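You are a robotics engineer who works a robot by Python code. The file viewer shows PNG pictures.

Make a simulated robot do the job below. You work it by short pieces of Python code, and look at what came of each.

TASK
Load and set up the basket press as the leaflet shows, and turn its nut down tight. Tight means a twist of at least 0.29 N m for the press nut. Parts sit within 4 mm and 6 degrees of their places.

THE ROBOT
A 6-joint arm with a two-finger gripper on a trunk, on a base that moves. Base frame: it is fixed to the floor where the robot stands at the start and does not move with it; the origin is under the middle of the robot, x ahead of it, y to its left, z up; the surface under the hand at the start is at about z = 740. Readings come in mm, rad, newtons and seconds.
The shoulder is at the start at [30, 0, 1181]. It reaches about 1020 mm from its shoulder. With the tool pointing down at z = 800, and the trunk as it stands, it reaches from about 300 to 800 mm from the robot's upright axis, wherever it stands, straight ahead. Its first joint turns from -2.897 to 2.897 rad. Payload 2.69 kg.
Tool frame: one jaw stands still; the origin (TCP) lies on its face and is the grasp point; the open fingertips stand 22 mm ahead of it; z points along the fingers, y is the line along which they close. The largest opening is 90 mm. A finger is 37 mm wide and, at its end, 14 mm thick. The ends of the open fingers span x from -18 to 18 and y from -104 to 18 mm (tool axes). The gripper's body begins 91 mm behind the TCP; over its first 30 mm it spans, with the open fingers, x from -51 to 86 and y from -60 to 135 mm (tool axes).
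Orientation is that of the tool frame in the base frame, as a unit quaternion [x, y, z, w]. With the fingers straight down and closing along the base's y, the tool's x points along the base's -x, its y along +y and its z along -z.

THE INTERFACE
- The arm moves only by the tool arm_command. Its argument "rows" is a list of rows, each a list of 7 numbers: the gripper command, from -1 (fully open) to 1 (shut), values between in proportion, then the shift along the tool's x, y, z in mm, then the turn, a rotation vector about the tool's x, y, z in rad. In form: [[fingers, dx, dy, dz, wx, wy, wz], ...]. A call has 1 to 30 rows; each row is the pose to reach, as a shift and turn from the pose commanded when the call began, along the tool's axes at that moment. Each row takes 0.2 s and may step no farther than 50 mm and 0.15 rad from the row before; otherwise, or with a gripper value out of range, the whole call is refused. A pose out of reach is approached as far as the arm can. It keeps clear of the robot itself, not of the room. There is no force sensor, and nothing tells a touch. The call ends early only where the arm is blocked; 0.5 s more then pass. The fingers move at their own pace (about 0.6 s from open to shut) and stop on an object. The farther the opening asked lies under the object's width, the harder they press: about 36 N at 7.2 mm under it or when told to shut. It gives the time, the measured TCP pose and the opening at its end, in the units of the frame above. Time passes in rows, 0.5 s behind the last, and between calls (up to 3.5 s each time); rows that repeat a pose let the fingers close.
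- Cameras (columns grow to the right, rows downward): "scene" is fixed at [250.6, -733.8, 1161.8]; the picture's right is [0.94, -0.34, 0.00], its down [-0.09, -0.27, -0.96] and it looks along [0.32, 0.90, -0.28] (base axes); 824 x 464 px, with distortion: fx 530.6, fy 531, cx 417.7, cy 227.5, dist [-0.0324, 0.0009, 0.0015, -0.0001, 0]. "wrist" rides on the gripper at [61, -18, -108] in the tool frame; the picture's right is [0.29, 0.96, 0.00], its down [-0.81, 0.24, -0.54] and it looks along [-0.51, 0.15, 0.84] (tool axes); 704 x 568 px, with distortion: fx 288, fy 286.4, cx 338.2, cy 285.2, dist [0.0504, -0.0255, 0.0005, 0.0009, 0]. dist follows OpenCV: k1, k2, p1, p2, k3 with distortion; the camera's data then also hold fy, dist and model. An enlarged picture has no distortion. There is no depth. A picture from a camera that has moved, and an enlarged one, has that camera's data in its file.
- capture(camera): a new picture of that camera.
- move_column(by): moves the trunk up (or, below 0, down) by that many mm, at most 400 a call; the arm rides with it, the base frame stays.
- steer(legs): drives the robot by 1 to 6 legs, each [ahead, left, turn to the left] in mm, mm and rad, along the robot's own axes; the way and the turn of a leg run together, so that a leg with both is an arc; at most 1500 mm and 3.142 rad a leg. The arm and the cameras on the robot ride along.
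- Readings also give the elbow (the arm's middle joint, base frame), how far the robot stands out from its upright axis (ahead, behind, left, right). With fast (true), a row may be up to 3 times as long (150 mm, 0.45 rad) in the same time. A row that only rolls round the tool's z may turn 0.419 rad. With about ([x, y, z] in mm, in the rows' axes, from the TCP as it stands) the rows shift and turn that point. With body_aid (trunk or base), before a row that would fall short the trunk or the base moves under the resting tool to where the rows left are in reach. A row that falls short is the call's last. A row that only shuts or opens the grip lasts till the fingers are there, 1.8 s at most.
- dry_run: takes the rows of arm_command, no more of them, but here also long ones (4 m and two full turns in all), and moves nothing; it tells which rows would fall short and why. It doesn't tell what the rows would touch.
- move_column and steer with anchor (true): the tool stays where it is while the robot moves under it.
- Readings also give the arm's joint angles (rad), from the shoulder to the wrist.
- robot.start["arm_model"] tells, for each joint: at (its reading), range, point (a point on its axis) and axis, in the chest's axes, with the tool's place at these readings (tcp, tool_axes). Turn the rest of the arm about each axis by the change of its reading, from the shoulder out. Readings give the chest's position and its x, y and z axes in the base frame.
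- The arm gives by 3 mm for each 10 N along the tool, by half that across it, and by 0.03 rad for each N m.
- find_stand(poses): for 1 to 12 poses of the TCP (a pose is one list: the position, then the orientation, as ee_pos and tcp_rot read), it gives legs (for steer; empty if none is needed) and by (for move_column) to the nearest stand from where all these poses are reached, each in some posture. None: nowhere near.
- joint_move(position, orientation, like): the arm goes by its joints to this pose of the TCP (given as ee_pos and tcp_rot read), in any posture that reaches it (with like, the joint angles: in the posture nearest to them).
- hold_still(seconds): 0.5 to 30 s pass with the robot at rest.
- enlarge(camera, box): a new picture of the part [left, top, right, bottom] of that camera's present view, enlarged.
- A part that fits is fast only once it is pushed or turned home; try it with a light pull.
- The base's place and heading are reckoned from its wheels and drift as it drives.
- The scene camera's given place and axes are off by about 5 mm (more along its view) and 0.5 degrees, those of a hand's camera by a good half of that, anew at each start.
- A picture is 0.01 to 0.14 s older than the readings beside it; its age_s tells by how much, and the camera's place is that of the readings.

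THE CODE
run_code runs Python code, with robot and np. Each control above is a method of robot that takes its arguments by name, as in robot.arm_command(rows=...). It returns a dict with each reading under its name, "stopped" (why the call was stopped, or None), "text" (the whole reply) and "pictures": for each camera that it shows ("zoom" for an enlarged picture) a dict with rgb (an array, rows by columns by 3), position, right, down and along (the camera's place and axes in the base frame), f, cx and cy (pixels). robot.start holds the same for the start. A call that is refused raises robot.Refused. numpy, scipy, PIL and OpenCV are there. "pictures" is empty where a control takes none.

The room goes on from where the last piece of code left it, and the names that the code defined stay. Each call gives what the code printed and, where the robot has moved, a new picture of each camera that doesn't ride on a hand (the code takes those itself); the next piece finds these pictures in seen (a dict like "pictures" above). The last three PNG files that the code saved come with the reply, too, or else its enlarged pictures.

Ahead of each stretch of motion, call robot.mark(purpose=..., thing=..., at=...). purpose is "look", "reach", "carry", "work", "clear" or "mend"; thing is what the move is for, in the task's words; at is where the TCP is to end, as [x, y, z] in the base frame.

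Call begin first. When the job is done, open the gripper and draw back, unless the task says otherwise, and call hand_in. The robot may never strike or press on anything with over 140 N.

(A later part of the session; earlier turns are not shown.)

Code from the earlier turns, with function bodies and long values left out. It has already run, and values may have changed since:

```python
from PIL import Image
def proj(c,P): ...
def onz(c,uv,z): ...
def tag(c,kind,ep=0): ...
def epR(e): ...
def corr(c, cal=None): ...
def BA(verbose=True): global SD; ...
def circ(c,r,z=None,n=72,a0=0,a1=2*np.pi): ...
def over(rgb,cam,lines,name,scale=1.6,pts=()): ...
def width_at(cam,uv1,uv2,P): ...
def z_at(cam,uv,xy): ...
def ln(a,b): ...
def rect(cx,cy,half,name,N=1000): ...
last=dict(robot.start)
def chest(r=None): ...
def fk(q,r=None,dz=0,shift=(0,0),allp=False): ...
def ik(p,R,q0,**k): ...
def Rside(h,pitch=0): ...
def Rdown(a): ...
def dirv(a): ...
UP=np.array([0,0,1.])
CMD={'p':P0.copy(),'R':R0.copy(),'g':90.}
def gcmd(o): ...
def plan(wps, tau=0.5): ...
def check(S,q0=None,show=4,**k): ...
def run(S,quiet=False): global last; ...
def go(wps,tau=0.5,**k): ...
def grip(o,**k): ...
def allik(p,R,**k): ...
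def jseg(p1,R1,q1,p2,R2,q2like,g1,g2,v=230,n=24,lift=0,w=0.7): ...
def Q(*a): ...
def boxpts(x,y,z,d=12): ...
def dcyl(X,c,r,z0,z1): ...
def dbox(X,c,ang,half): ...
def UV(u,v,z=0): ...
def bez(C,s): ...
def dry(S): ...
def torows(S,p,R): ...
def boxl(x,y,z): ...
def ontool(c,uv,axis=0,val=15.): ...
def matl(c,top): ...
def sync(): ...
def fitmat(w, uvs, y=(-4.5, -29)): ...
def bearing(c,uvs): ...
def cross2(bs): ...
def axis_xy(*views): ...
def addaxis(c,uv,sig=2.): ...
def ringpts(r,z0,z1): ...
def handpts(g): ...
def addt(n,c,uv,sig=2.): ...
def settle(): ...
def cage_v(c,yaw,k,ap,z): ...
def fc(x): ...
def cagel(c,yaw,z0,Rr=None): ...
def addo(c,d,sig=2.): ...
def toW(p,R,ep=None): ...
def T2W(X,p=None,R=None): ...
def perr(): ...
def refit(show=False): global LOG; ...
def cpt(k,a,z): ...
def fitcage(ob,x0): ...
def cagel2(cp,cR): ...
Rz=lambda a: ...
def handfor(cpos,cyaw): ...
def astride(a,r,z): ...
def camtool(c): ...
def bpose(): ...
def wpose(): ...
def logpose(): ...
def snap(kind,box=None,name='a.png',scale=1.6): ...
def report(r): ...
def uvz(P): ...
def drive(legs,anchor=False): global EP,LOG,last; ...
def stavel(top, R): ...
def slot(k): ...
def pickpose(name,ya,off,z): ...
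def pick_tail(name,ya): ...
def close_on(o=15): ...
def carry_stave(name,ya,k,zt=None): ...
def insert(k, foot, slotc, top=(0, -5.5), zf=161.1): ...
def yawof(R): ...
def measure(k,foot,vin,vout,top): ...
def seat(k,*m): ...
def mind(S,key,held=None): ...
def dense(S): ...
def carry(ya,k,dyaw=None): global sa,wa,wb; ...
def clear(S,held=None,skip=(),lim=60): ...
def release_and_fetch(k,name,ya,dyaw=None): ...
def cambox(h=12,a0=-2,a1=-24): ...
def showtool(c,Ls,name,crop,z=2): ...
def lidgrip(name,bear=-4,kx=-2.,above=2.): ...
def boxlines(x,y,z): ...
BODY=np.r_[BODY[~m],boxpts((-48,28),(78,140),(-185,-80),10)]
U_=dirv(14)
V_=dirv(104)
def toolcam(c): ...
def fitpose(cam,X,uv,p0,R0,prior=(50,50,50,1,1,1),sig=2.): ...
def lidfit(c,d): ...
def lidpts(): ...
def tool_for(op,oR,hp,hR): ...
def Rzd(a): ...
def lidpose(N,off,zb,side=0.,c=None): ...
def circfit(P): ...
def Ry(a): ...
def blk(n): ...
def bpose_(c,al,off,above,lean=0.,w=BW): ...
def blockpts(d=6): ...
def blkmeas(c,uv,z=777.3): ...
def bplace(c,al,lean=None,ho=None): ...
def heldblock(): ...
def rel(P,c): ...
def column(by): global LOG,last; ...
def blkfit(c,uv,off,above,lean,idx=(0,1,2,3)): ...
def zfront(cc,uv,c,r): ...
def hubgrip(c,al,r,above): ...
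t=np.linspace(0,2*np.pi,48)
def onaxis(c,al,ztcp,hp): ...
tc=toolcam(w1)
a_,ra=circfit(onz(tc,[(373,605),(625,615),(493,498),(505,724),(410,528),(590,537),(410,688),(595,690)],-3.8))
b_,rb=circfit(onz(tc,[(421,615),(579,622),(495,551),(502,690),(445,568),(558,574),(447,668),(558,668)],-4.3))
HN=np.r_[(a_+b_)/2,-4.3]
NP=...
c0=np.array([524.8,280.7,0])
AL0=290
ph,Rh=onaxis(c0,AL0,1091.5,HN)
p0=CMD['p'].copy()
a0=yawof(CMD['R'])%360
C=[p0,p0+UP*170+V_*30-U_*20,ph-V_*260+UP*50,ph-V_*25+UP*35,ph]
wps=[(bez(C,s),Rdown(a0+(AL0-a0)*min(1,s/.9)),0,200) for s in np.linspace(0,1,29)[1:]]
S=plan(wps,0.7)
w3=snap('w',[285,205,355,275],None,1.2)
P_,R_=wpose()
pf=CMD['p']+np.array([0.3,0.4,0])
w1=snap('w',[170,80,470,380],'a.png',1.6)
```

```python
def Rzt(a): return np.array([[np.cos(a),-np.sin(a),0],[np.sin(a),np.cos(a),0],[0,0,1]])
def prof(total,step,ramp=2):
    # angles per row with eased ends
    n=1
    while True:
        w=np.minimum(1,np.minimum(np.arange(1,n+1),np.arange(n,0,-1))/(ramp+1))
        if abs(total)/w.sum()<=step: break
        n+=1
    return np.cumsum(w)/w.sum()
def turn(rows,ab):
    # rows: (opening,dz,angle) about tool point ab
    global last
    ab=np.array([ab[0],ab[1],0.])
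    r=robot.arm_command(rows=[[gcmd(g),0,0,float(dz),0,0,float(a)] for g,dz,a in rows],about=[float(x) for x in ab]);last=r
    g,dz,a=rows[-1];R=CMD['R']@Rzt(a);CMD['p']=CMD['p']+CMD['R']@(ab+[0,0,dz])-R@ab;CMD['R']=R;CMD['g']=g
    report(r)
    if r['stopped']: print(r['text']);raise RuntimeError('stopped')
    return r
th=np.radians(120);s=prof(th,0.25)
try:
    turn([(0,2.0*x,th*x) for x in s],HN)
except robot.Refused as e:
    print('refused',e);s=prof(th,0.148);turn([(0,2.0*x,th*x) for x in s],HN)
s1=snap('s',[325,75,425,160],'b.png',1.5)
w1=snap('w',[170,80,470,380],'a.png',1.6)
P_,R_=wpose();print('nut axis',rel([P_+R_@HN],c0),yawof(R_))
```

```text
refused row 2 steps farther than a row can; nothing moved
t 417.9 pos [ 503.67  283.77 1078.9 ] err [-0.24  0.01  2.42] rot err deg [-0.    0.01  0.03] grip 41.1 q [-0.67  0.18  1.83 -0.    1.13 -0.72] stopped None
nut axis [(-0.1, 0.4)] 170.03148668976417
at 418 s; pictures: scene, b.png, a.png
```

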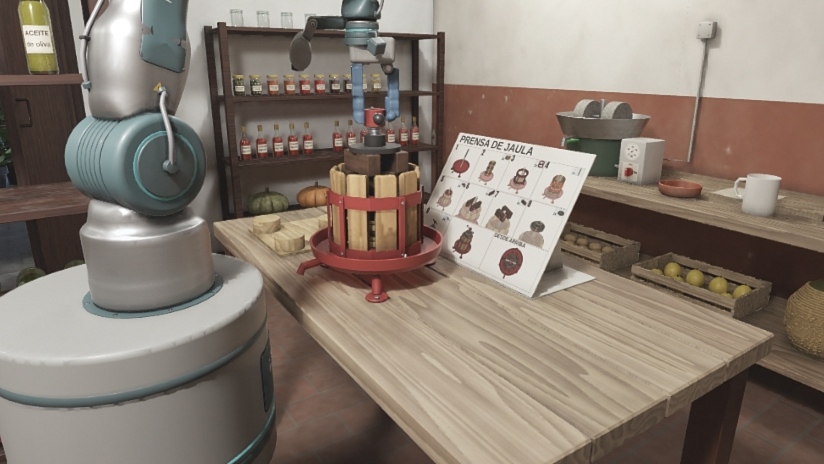

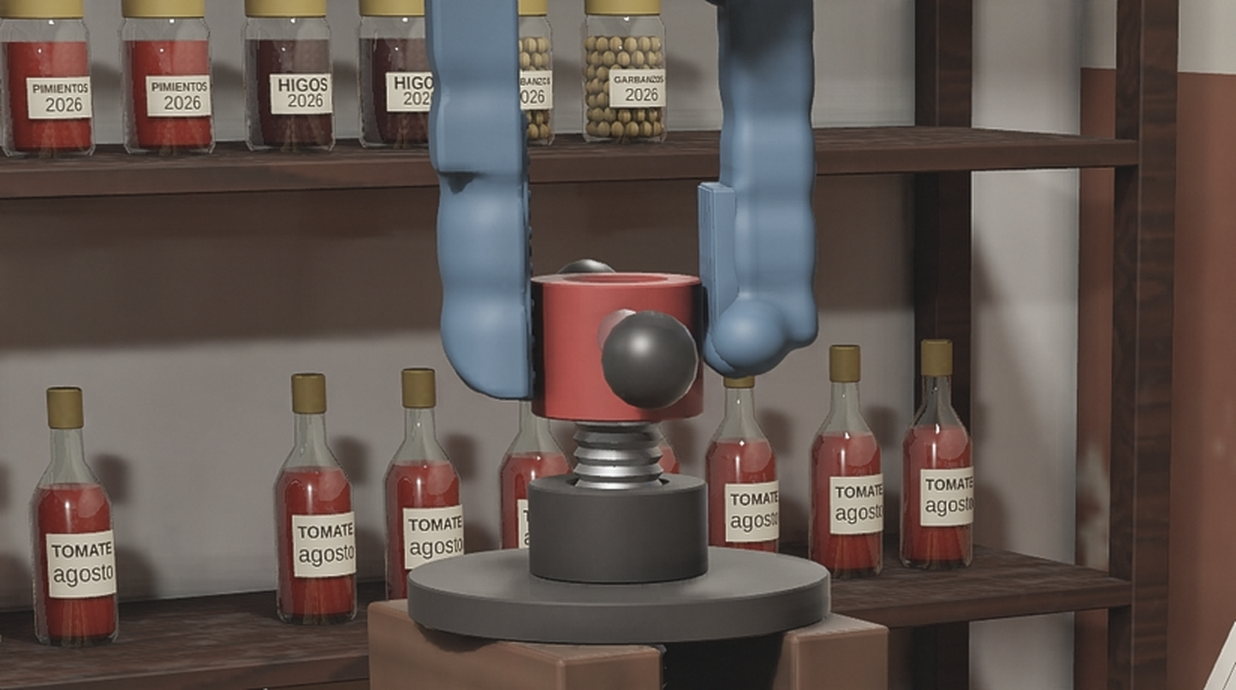

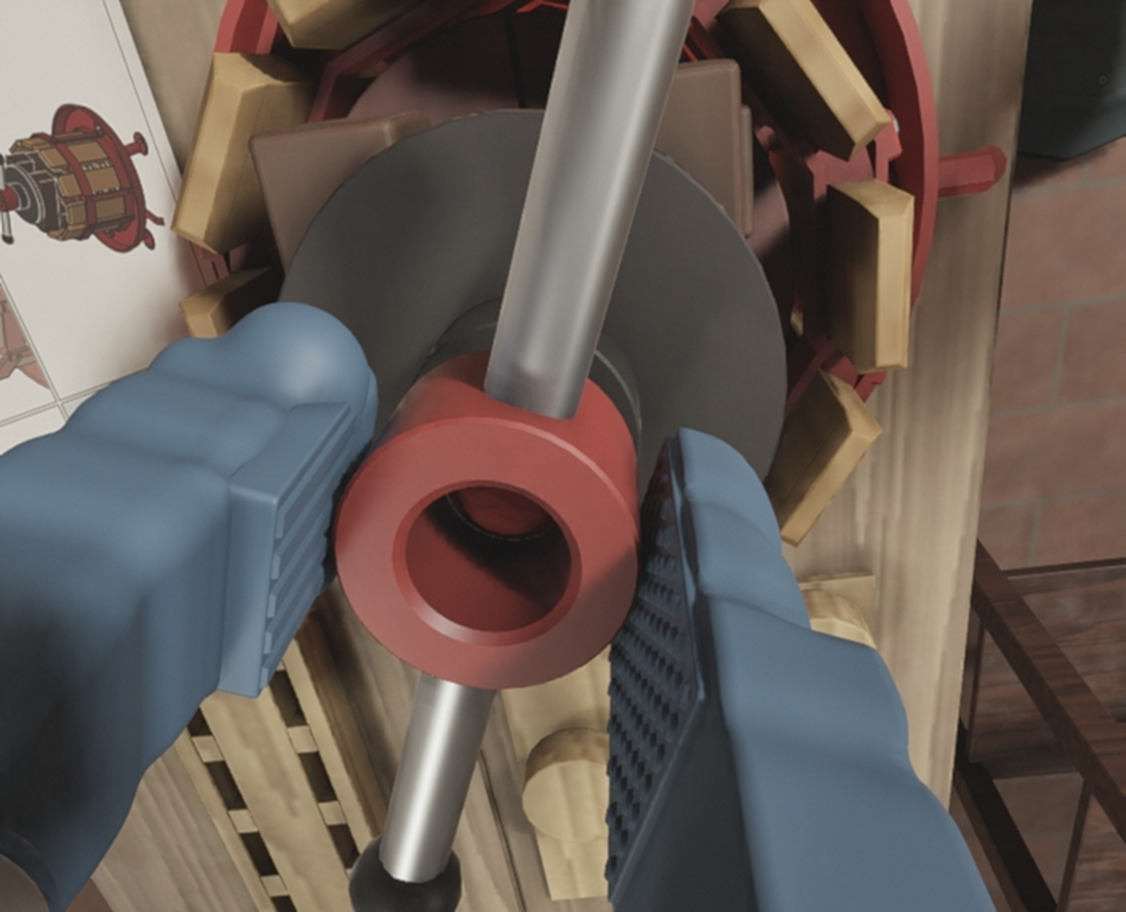

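```python
th=np.radians(211);s=prof(th,0.148,1);print(len(s))
turn([(0,2.4*x,th*x) for x in s],HN)
s1=snap('s',[325,75,425,160],'b.png',1.5)
w1=snap('w',[170,80,470,380],'a.png',1.6)
P_,R_=wpose();print('nut axis',rel([P_+R_@HN],c0),yawof(R_),last["joints allow a turn about the tool's z of"])
```

```text
26
t 423.4 pos [ 541.04  267.76 1077.38] err [-0.36 -0.08  3.27] rot err deg [0.04 0.18 0.28] grip 41.1 q [-0.6   0.23  1.77  0.    1.14  2.88] stopped None
nut axis [(-0.3, 0.2)] -40.71421430139342 [0.0, -5.76]
at 423 s; pictures: scene, b.png, a.png
```

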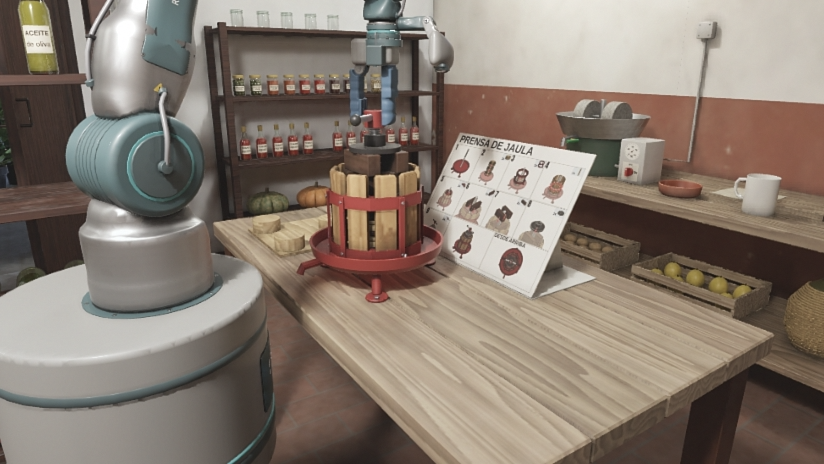

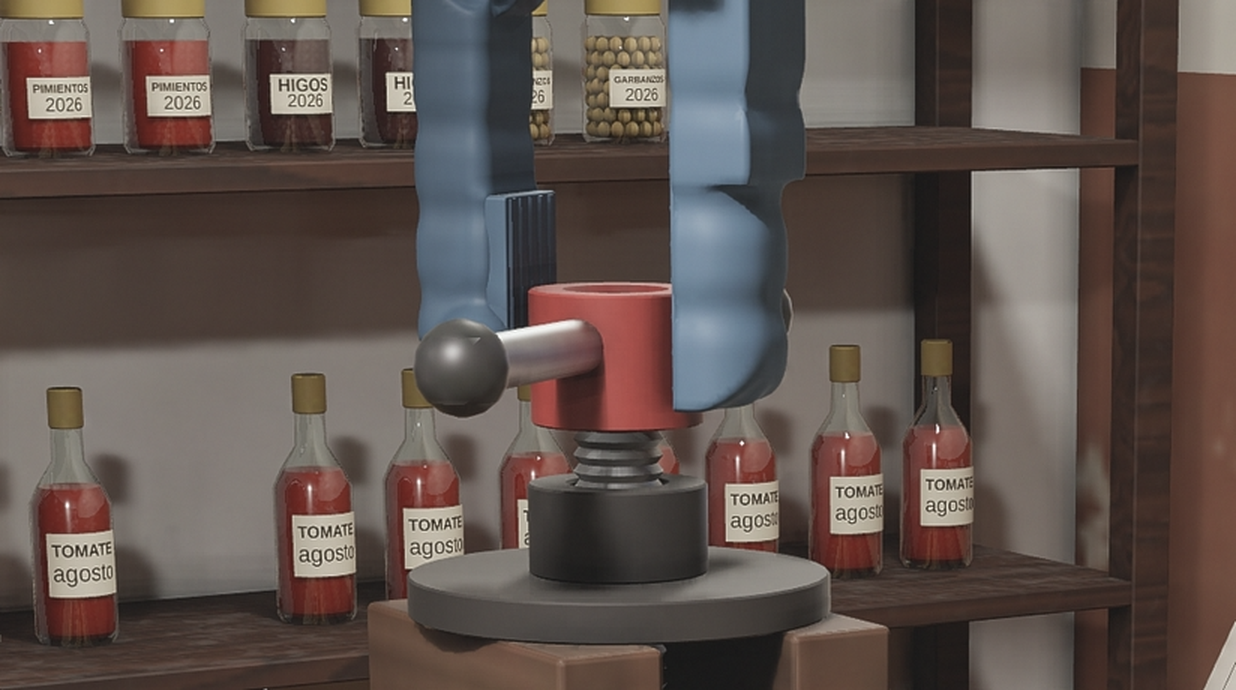

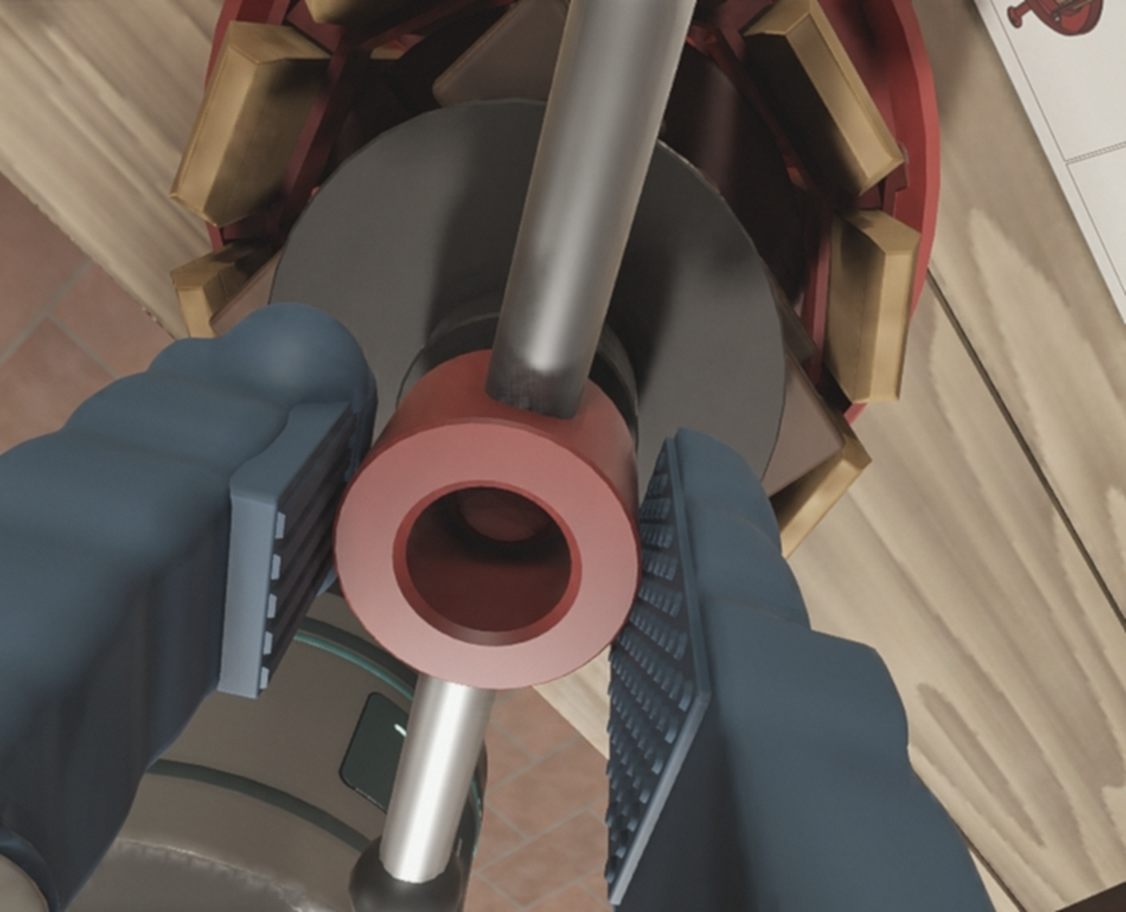

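```python
sA=snap('s',[355,100,400,150],None,1.5)
p0=CMD['p'].copy()
run([(p0+UP*4,CMD['R'],0),(p0+UP*7.5,CMD['R'],0)])
sB=snap('s',[355,100,400,150],None,1.5)
Image.fromarray(np.hstack([sA['img'][:,300:940],sB['img'][:,300:940]])).save('a.png')
```

```text
t 424.0 pos [ 541.02  267.74 1077.39] err [-0.38 -0.1  -4.21] rot err deg [0.03 0.18 0.26] grip 41.1 q [-0.6   0.22  1.77  0.    1.14  2.88] stopped None
at 424 s; pictures: scene, a.png
```

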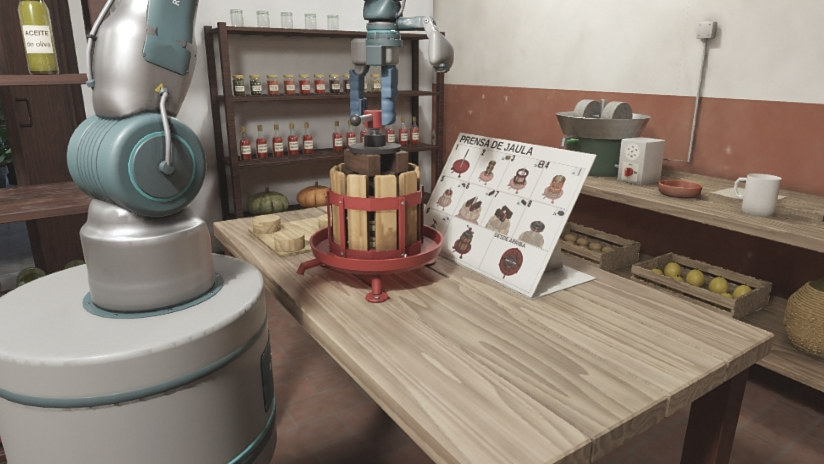

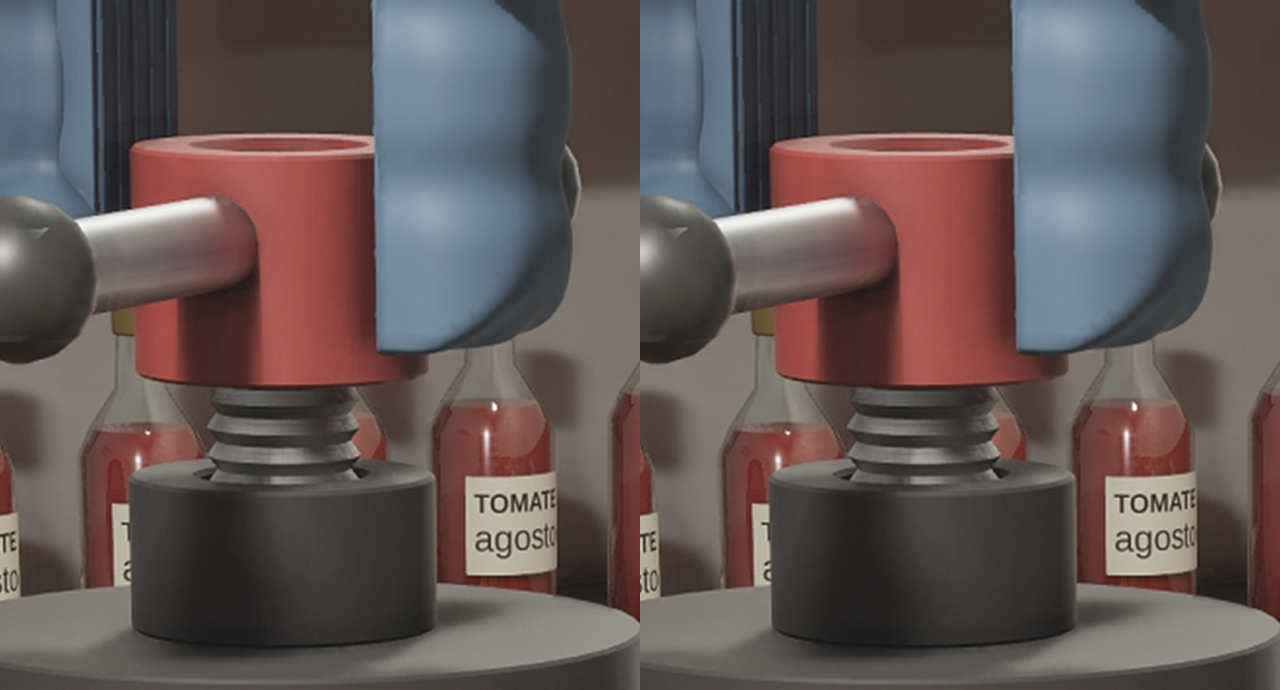

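```python
RC=CMD['R'].copy();FC=np.array([0,8.,0]);cN=np.array([524.8,280.8,0])
def crankp(h,r,z,R=None):
    R=RC if R is None else R
    p=cN+dirv(h)*r-R@FC;p[2]=z;return p
p0=CMD['p'].copy()
robot.mark(purpose='work',thing='press nut',at=[float(x) for x in crankp(290,46,1070)])
S=[(p0,RC,60),(p0+RC[:,1]*3+UP*1,RC,90),(crankp(316,38,1084.5),RC,90),(crankp(306,44,1085),RC,90),(crankp(298,46,1085),RC,90)]
run(S)
s1=snap('s',[325,75,425,160],'b.png',1.5)
w1=snap('w',None,'a.png',1.5)
```

```text
t 425.7 pos [ 541.05  243.8  1085.42] err [ 0.7  -1.63  0.42] rot err deg [ 0.   -0.04  0.01] grip 89.7 q [-0.56  0.19  1.8   0.    1.15  2.85] stopped None
at 426 s; pictures: scene, b.png, a.png
```

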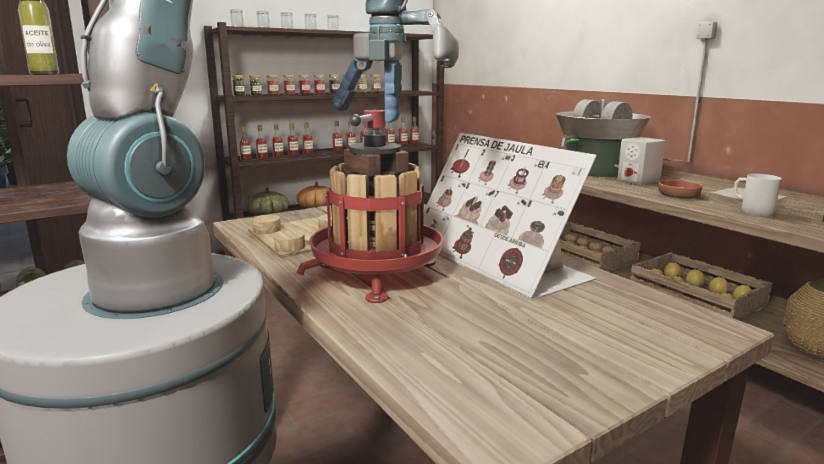

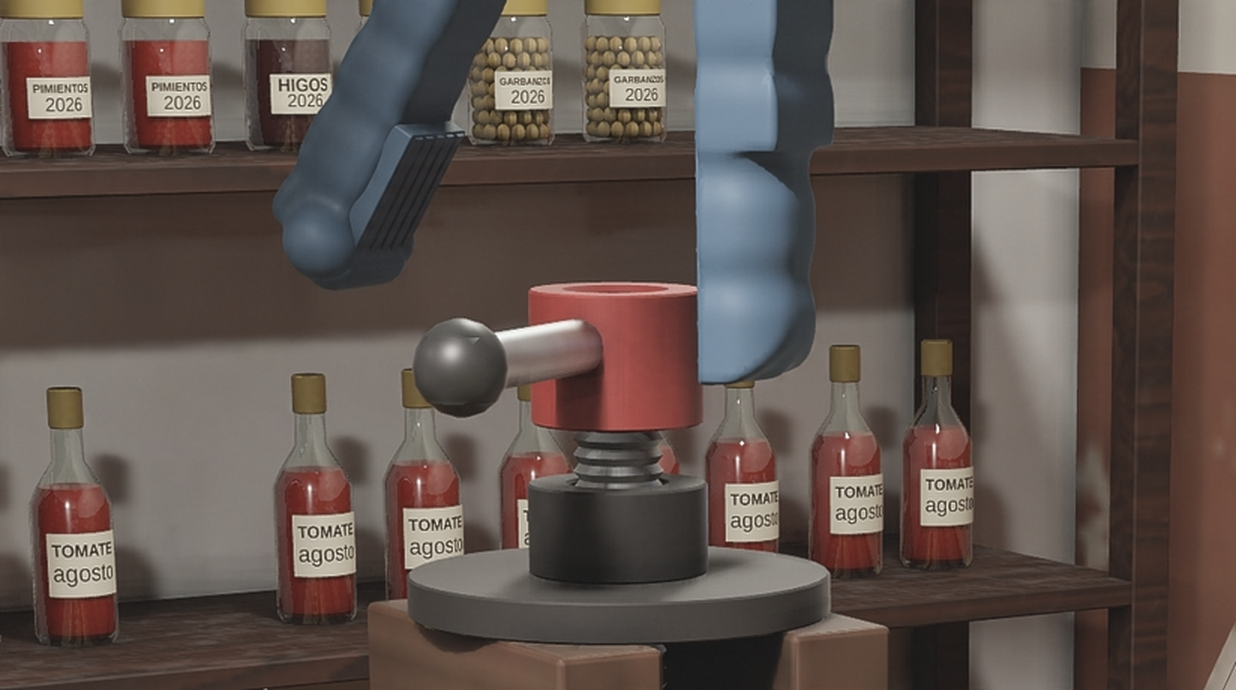

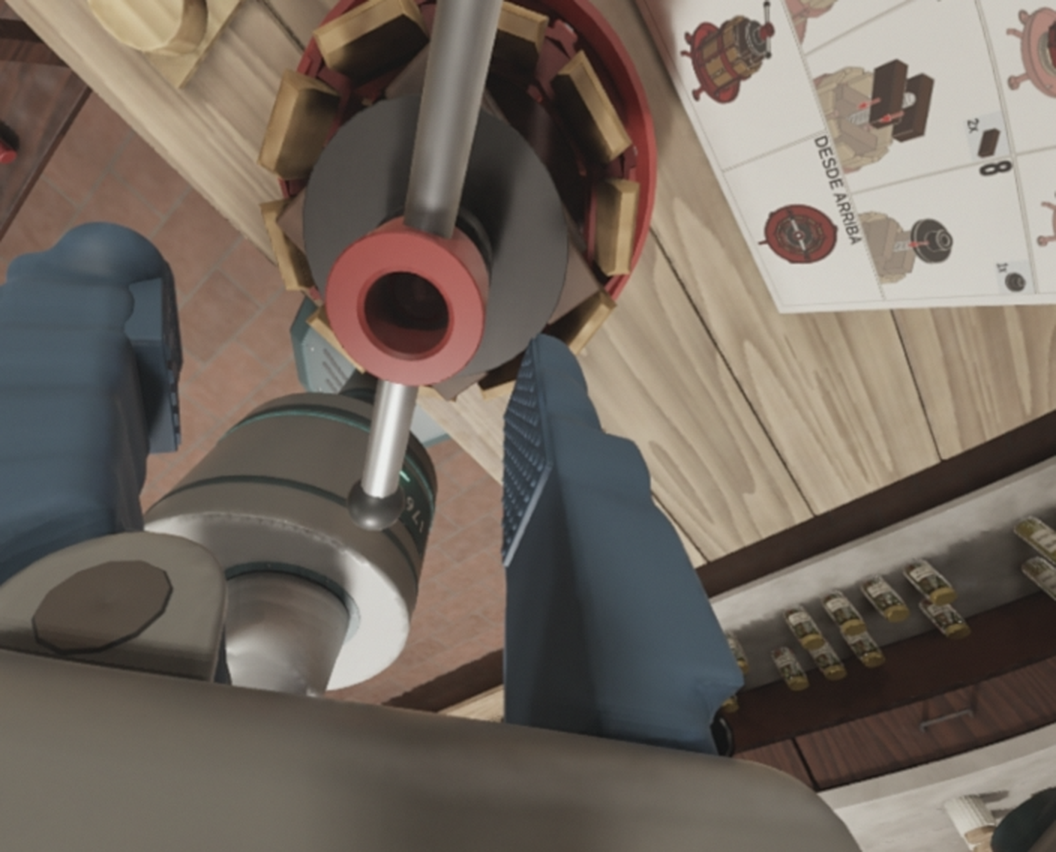

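```python
def Rxd(a): a=np.radians(a);return np.array([[1,0,0],[0,np.cos(a),-np.sin(a)],[0,np.sin(a),np.cos(a)]])
FP=np.array([0,7.5,14.])
def crank(h,r,zbar,al,tilt=10):
    R=Rdown(al)@Rxd(tilt);return cN+dirv(h)*r+UP*zbar-R@FP,R
def nutpts(hb,ztop):
    X=[cN+dirv(hb)*s+UP*(ztop-11.5) for s in(80.3,-80.3)];return np.array(X)
al0=yawof(CMD['R']);print(al0)
H0=298;HT=251-720;s=prof(np.radians(H0-HT),np.radians(29),2);print(len(s))
S=[];mm=[]
for i,x in enumerate(s):
    h=H0+(HT-H0)*x;zb=1070.4-4.2*max(0,251-h)/360;al=al0+95*x
    p,R=crank(h,46,zb,al,min(10,4.0*(i+1)));S.append((p,R,90))
    M=p+np.array([[-9,-99.5,-6],[0,-99.5,-6],[9,-99.5,-6]])@R.T;mm.append(round(M[:,2].min()-9.5-(zb+12)))
print(mm);check(S,show=5);clear(dense(S),lim=40,skip=('spindle',))
F=handpts(90)[len(BODY):len(BODY)+400];F=F[(F[:,2]>-8)&(F[:,1]>=0)&(F[:,1]<=16)]
print('finger-hub',min(np.linalg.norm((p+F@R.T)[:,:2]-cN[:2],axis=1).min() for p,R,g in S)-21)
```

```text
-40.99783690410736
29
[6, 13, 17, 17, 17, 17, 17, 17, 17, 17, 17, 17, 17, 17, 17, 17, 17, 17, 17, 17, 17, 17, 17, 17, 17, 17, 17, 17, 17]
0 [ 534.  241. 1085.] [-0.54  0.21  1.78  0.07  1.18  2.77] err 0.0 elbow [ 239.   49. 1439.] wrist [ 547.  231. 1322.]
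5 [ 478.  302. 1084.] [-0.67  0.22  1.77  0.16  1.23  2.58] err 0.0 elbow [ 234.   66. 1437.] wrist [ 516.  285. 1319.]
10 [ 565.  292. 1083.] [-0.57  0.4   1.52  0.11  1.36  2.21] err 0.0 elbow [ 297.   92. 1408.] wrist [ 606.  288. 1317.]
15 [ 492.  244. 1081.] [-0.59  0.21  1.8   0.07  1.29  1.93] err 0.0 elbow [ 236.   55. 1439.] wrist [ 532.  252. 1315.]
20 [ 521.  324. 1079.] [-0.71  0.39  1.55  0.03  1.38  1.75] err 0.0 elbow [ 279.  110. 1410.] wrist [ 557.  345. 1314.]
25 [ 550.  241. 1078.] [-0.57  0.33  1.64 -0.04  1.34  1.33] err 0.0 elbow [ 274.   77. 1422.] wrist [ 578.  271. 1312.]
28 [ 507.  233. 1077.] [-0.62  0.23  1.78 -0.06  1.29  1.26] err 0.0 elbow [ 240.   63. 1436.] wrist [ 531.  267. 1311.]
rows 29 worst 0.0 max joint step 0.09
{'plate': (20.4, 76)}
finger-hub 6.600806593973839
at 426 s; pictures: none, as the robot has not moved
```

```python
run(S)
s1=snap('s',[325,75,425,160],'b.png',1.5)
w1=snap('w',None,'a.png',1.5)
sB=snap('s',[355,100,400,150],None,1.5)
Image.fromarray(np.hstack([sA['img'][:,300:940],sB['img'][:,300:940]])).save('c.png')
```

```text
t 432.7 pos [ 506.31  234.17 1078.15] err [-0.61  0.87  1.07] rot err deg [-0.04 -0.1  -0.16] grip 89.7 q [-0.61  0.21  1.8  -0.06  1.29  1.26] stopped None
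at 433 s; pictures: scene, b.png, a.png, c.png
```

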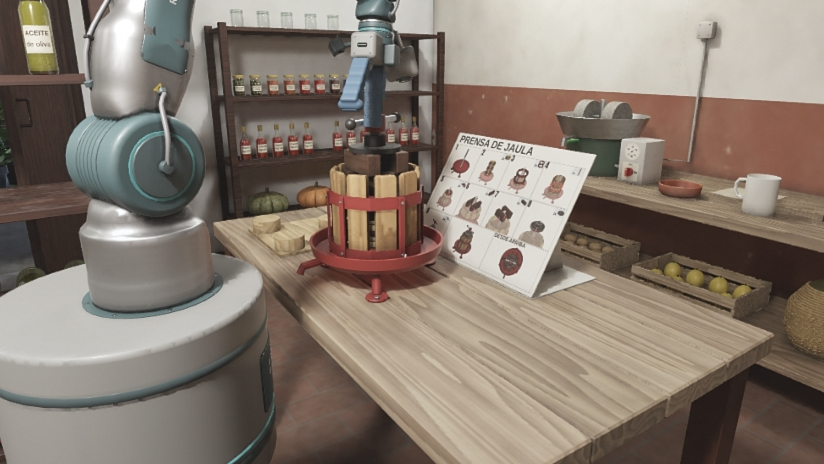

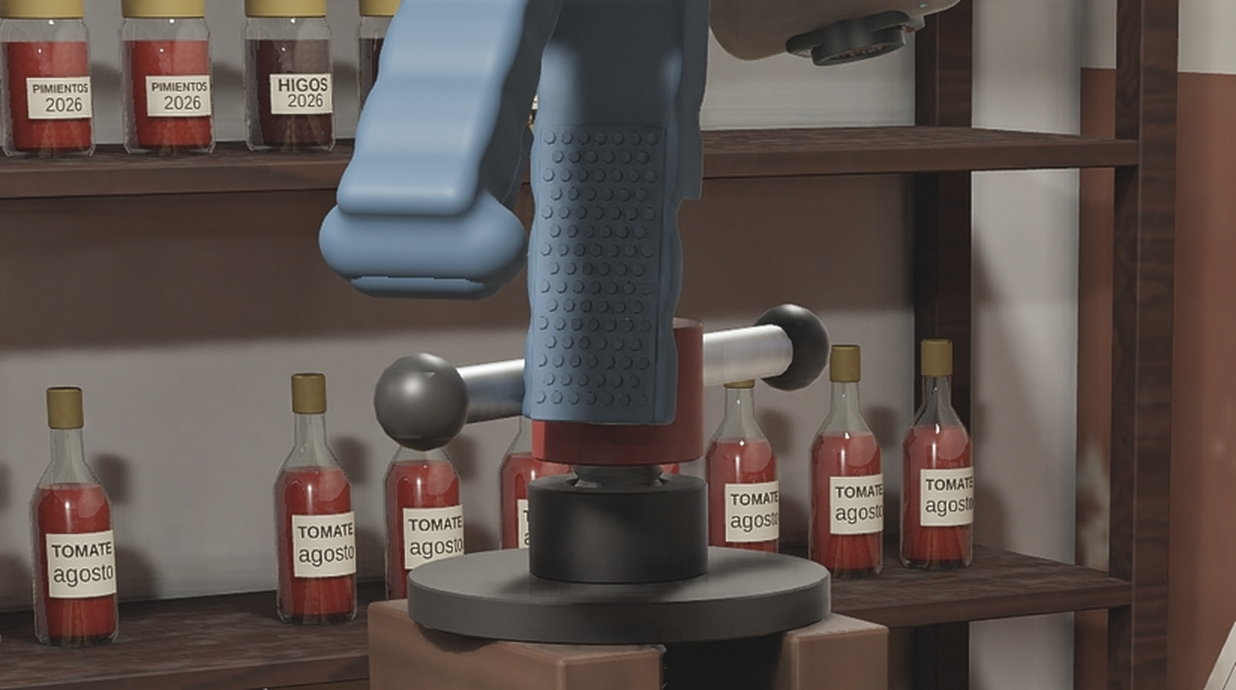

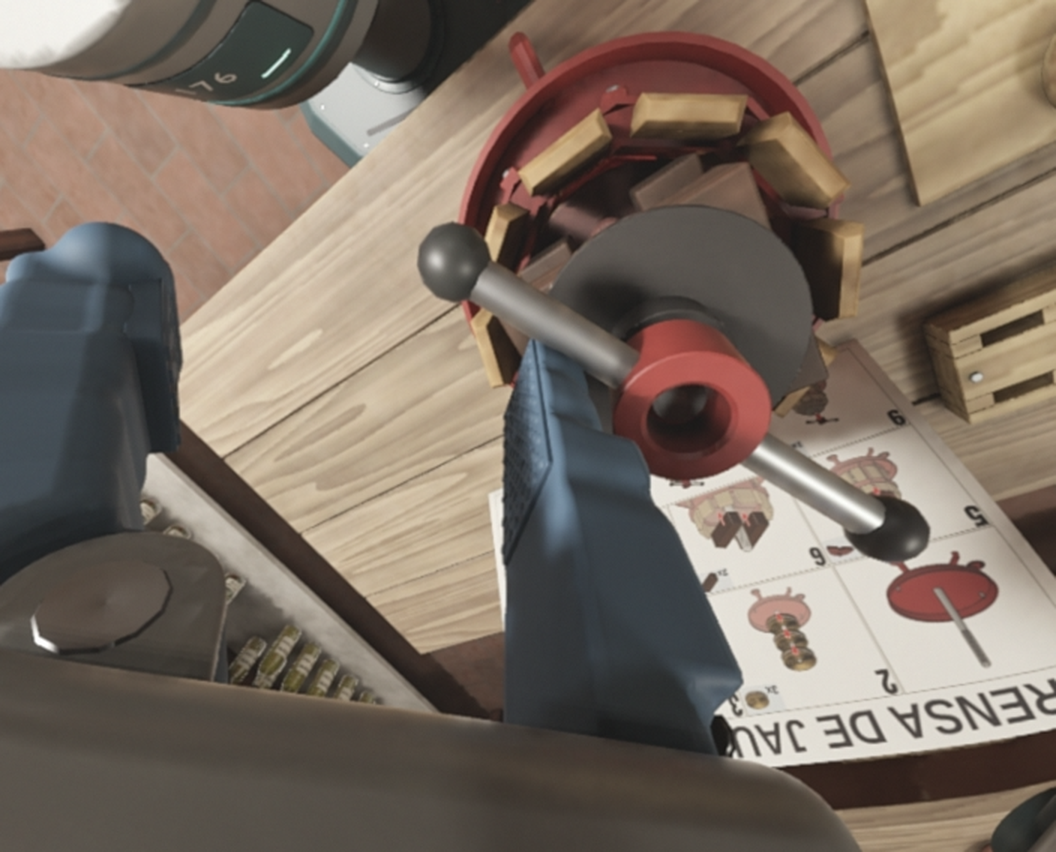

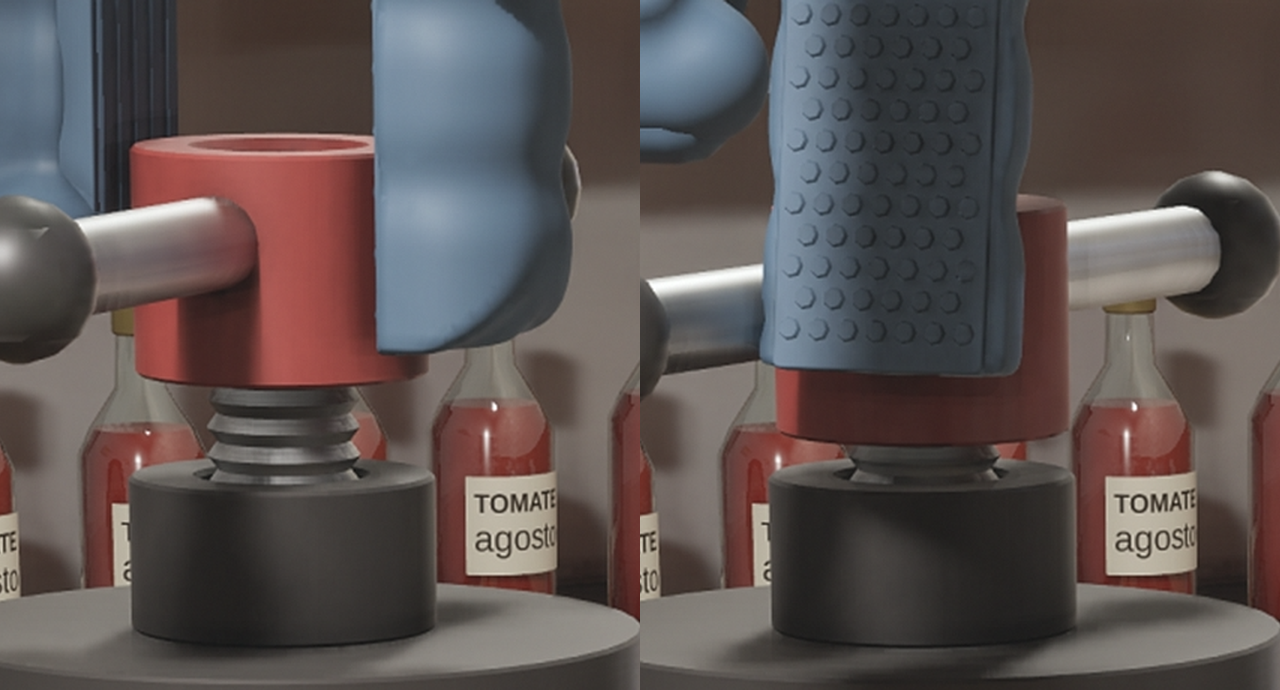

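```python
sC=snap('s',[360,124,392,142],'a.png',1.6);cc=corr(sC)
b=onz(corr(w1),[(455,262),(893,527)],1061.8);print(b,np.degrees(np.arctan2(*(b[0]-b[1])[[1,0]]))%360,b.mean(0))
print(proj(cc,[c0-dirv(75)*21+UP*z for z in(1034,1040)]))
```

```text
[[ 463.42  227.13 1061.8 ]
 [ 584.97  335.46 1061.8 ]] 221.7108769609217 [ 524.19  281.29 1061.8 ]
[[636.37 449.08]
 [634.91 373.9 ]]
at 433 s; pictures: a.png
```

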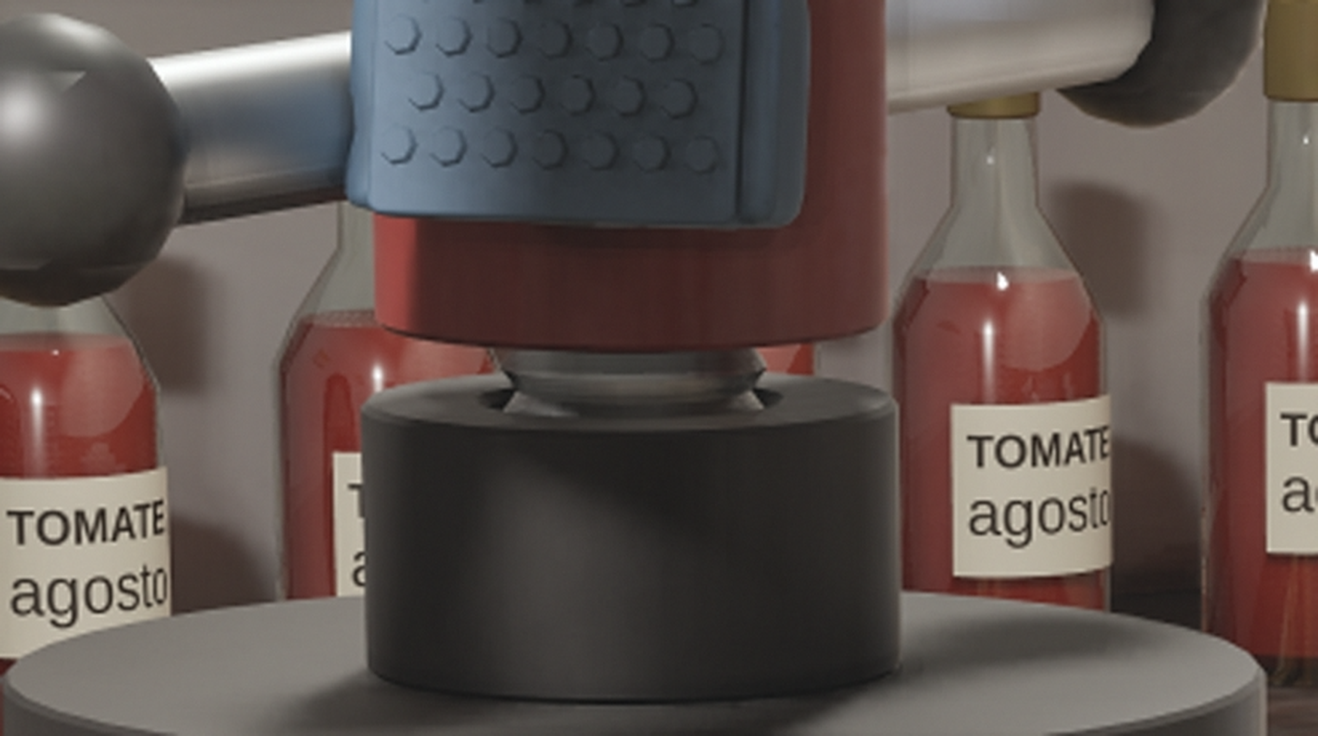

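```python
al0=yawof(CMD['R']);H0=251;HT=H0-450;s=prof(np.radians(450),np.radians(26),2);print(len(s),al0)
S=[]
for i,x in enumerate(s):
    h=H0+(HT-H0)*x;zb=1061.6-4.1*(H0-h)/360
    p,R=crank(h,46,zb,al0+138*x,10);S.append((p,R,90))
check(S,show=5);clear(dense(S),lim=40,skip=('spindle',))
print('finger-hub',min(np.linalg.norm((p+F@R.T)[:,:2]-cN[:2],axis=1).min() for p,R,g in S)-21)
run(S)
s1=snap('s',[325,75,425,160],'b.png',1.5)
w1=snap('w',None,'a.png',1.5)
sD=snap('s',[360,124,392,142],'c.png',1.6)
```

```text
20 54.00216309589264
0 [ 501.  236. 1077.] [-0.63  0.22  1.8  -0.06  1.29  1.23] err 0.0 elbow [ 237.   62. 1437.] wrist [ 524.  270. 1311.]
5 [ 498.  313. 1075.] [-0.8   0.3   1.69 -0.13  1.27  0.8 ] err 0.0 elbow [ 244.  100. 1426.] wrist [ 496.  354. 1310.]
10 [ 574.  278. 1074.] [-0.67  0.32  1.66 -0.19  1.16  0.03] err 0.0 elbow [ 264.   89. 1422.] wrist [ 547.  309. 1308.]
15 [ 504.  242. 1072.] [-0.68  0.09  1.98 -0.16  0.96 -0.62] err 0.0 elbow [ 191.   33. 1451.] wrist [ 463.  250. 1307.]
19 [ 486.  297. 1072.] [-0.77  0.12  1.95 -0.11  0.93 -0.95] err 0.0 elbow [ 195.   47. 1449.] wrist [ 446.  288. 1306.]
rows 20 worst 0.0 max joint step 0.16
{'plate': (15.9, 41)}
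finger-hub 6.601647011500557
t 437.7 pos [ 486.33  296.18 1071.95] err [ 0.17 -0.62  0.38] rot err deg [-0.05  0.06 -0.05] grip 89.7 q [-0.76  0.09  1.97 -0.12  0.93 -0.95] stopped None
at 438 s; pictures: scene, b.png, a.png, c.png
```

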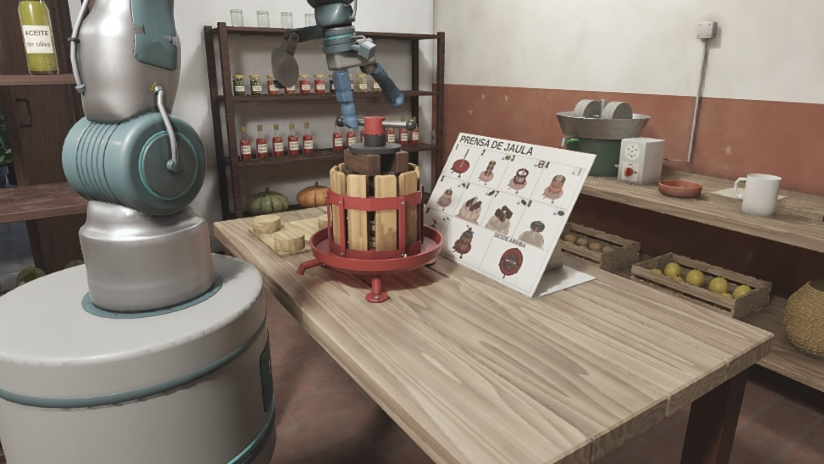

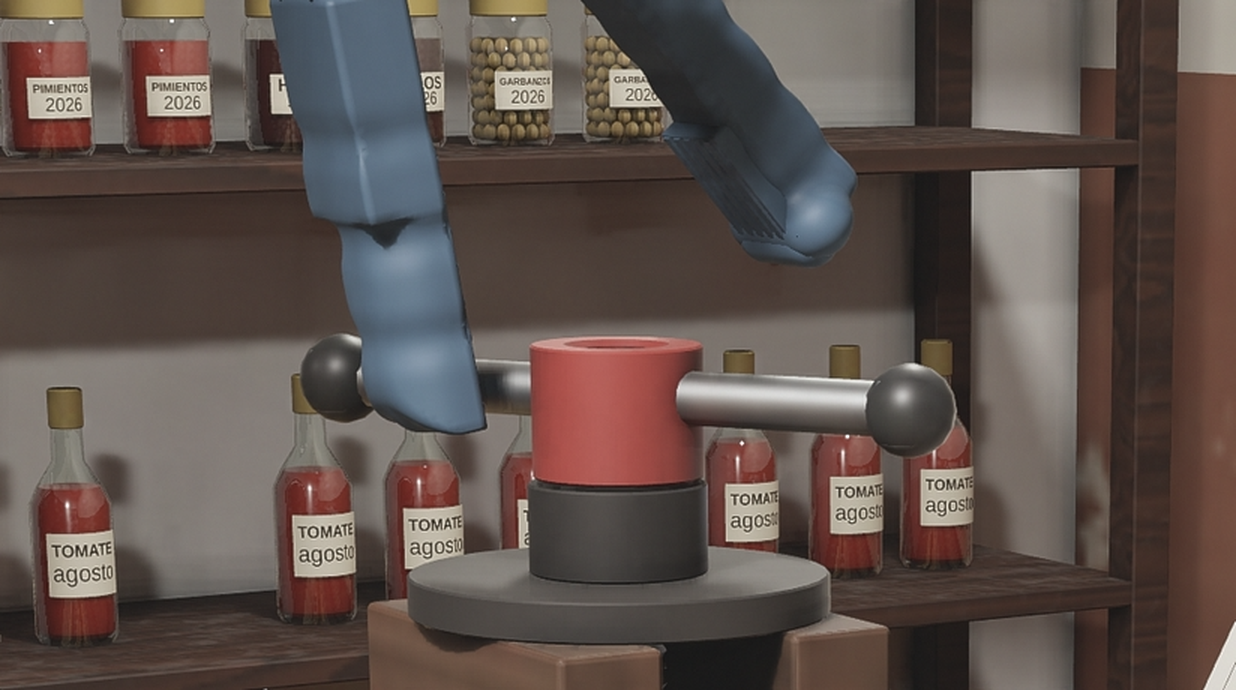

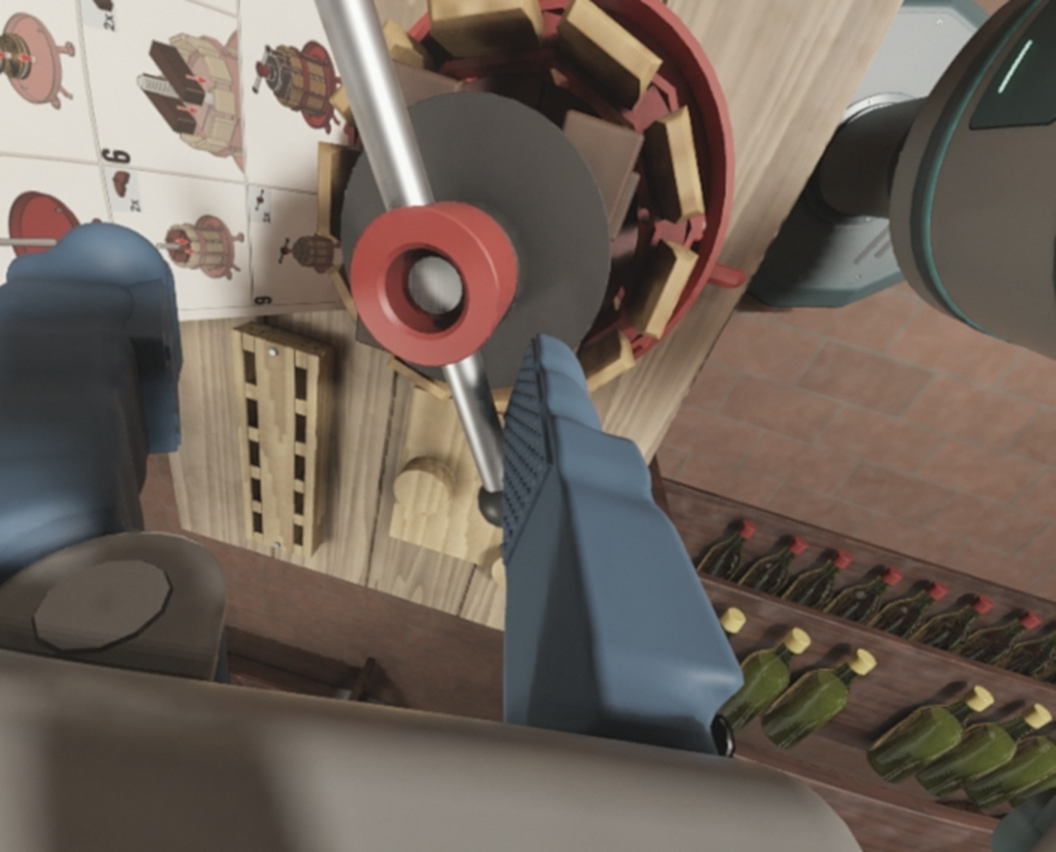

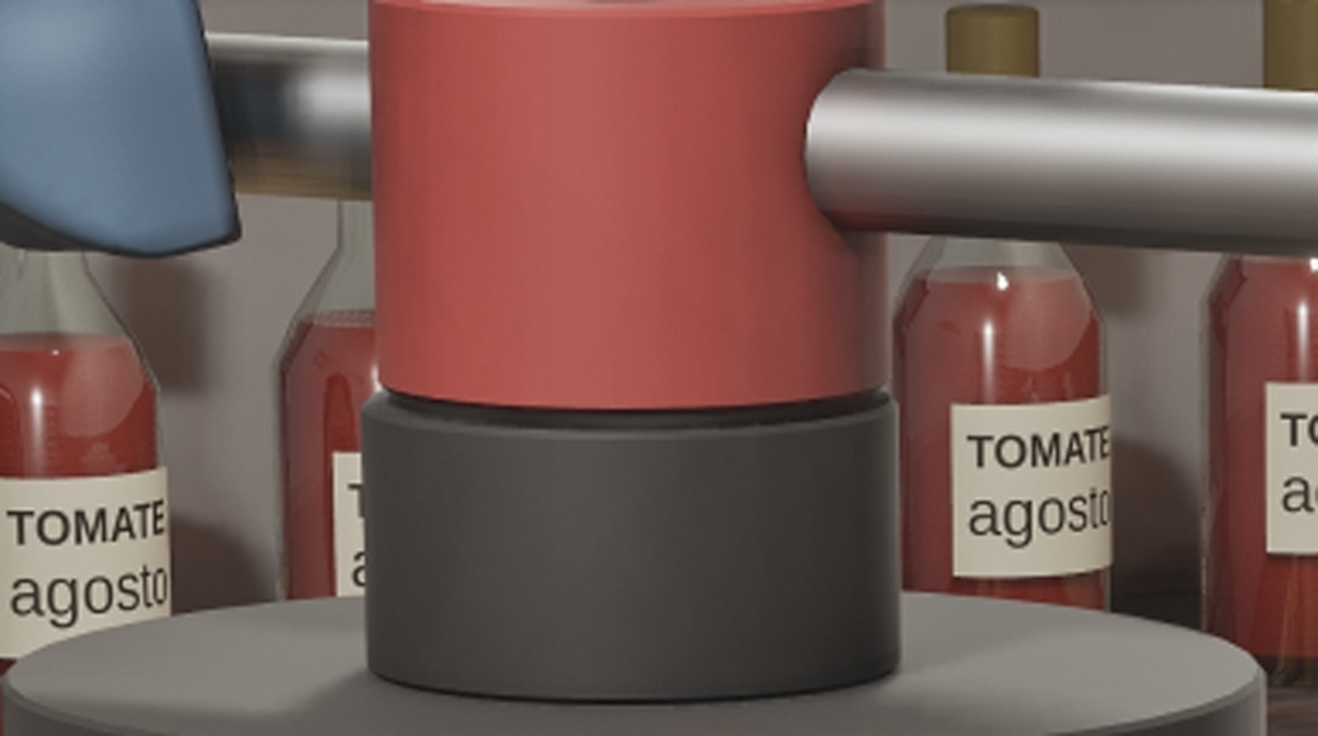

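```python
cc=corr(w1)
b=onz(cc,[(346,0),(408,205),(463,365),(492,490)],1056.7);d=b[-1]-b[0];hb=np.degrees(np.arctan2(d[1],d[0]))%360;print(hb,rel(b,cN))
c_,r_=circfit(onz(cc,[(352,275),(492,292),(412,207),(432,365),(368,228),(470,230),(375,338),(478,342)],1067.8));print(c_,r_,perr())
bs=onz(corr(s1),[(343,377),(908,409)],1056.7);print(np.degrees(np.arctan2(*(bs[0]-bs[1])[[1,0]]))%360)
al0=yawof(CMD['R'])%360;al1=hb+90
pg,Rg=onaxis(cN,al1,1064.7,np.array([-0.3,-21.2,0]))
wps=[]
for x in np.linspace(0,1,9)[1:]:
    h=161+(al1-161)*x;r=46+(32-46)*x**2
    p,R=crank(h,r,1056.5+(1050.7-1056.5)*x,al0+(al1-al0)*x,10*(1-x));wps.append((p,R,90+(62-90)*x**2,70,0.6))
wps.append((pg,Rg,49,20))
S=plan(wps,0.3);check(S,show=0)
def dnut(X):
    a=cN+dirv(hb)*80.3+UP*1056.7;b=cN-dirv(hb)*80.3+UP*1056.7
    tt=np.clip((X-a)@(b-a)/((b-a)@(b-a)),0,1);db=np.linalg.norm(X-(a+tt[:,None]*(b-a)),axis=1)-5.8
    return min(db.min(),np.linalg.norm(X-a,axis=1).min()-12,np.linalg.norm(X-b,axis=1).min()-12),dcyl(X,cN,21,1036,1068.2)
print([tuple(np.round(dnut(p+handpts(g)@R.T),0)) for p,R,g in S]);clear(dense(S),lim=30,skip=('spindle',))
```

```text
131.84489546787046 [(31.5, -55.4), (11.5, -18.2), (-12.7, 22.5), (-33.8, 68.3)]
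[525.55 281.39] 20.506581251388546 [ 0.17 -0.62  0.38]
133.74751800459322
rows 8 worst 0.0 max joint step 0.14
[(np.float64(5.0), np.float64(11.0)), (np.float64(11.0), np.float64(12.0)), (np.float64(17.0), np.float64(12.0)), (np.float64(20.0), np.float64(11.0)), (np.float64(21.0), np.float64(8.0)), (np.float64(19.0), np.float64(5.0)), (np.float64(17.0), np.float64(1.0)), (np.float64(15.0), np.float64(0.0))]
{'plate': (8.7, 18)}
at 438 s; pictures: none, as the robot has not moved
```

```python
run(S);grip(0);print(last['grip_width'])
wG=snap('w',[170,80,470,380],'a.png',1.6)
tc=toolcam(wG)
sE=snap('s',[360,124,392,142],'c.png',1.6)
P_,R_=wpose();print(yawof(R_)%360,yawof(CMD['R'])%360,last["joints allow a turn about the tool's z of"])
```

```text
t 439.6 pos [ 509.56  265.56 1065.99] err [ 0.35 -0.87  1.29] rot err deg [-0.02  0.05 -0.1 ] grip 49.1 q [-0.64  0.18  1.88  0.    1.09 -1.67] stopped None
t 440.8 pos [ 509.28  266.61 1065.29] err [0.07 0.18 0.59] rot err deg [-0.1   0.14 -0.1 ] grip 41.1 q [-0.64  0.18  1.87  0.    1.09 -1.66] stopped None
41.1
221.7463691490748 221.84489546787 [4.538, -1.222]
at 441 s; pictures: scene, a.png, c.png
```

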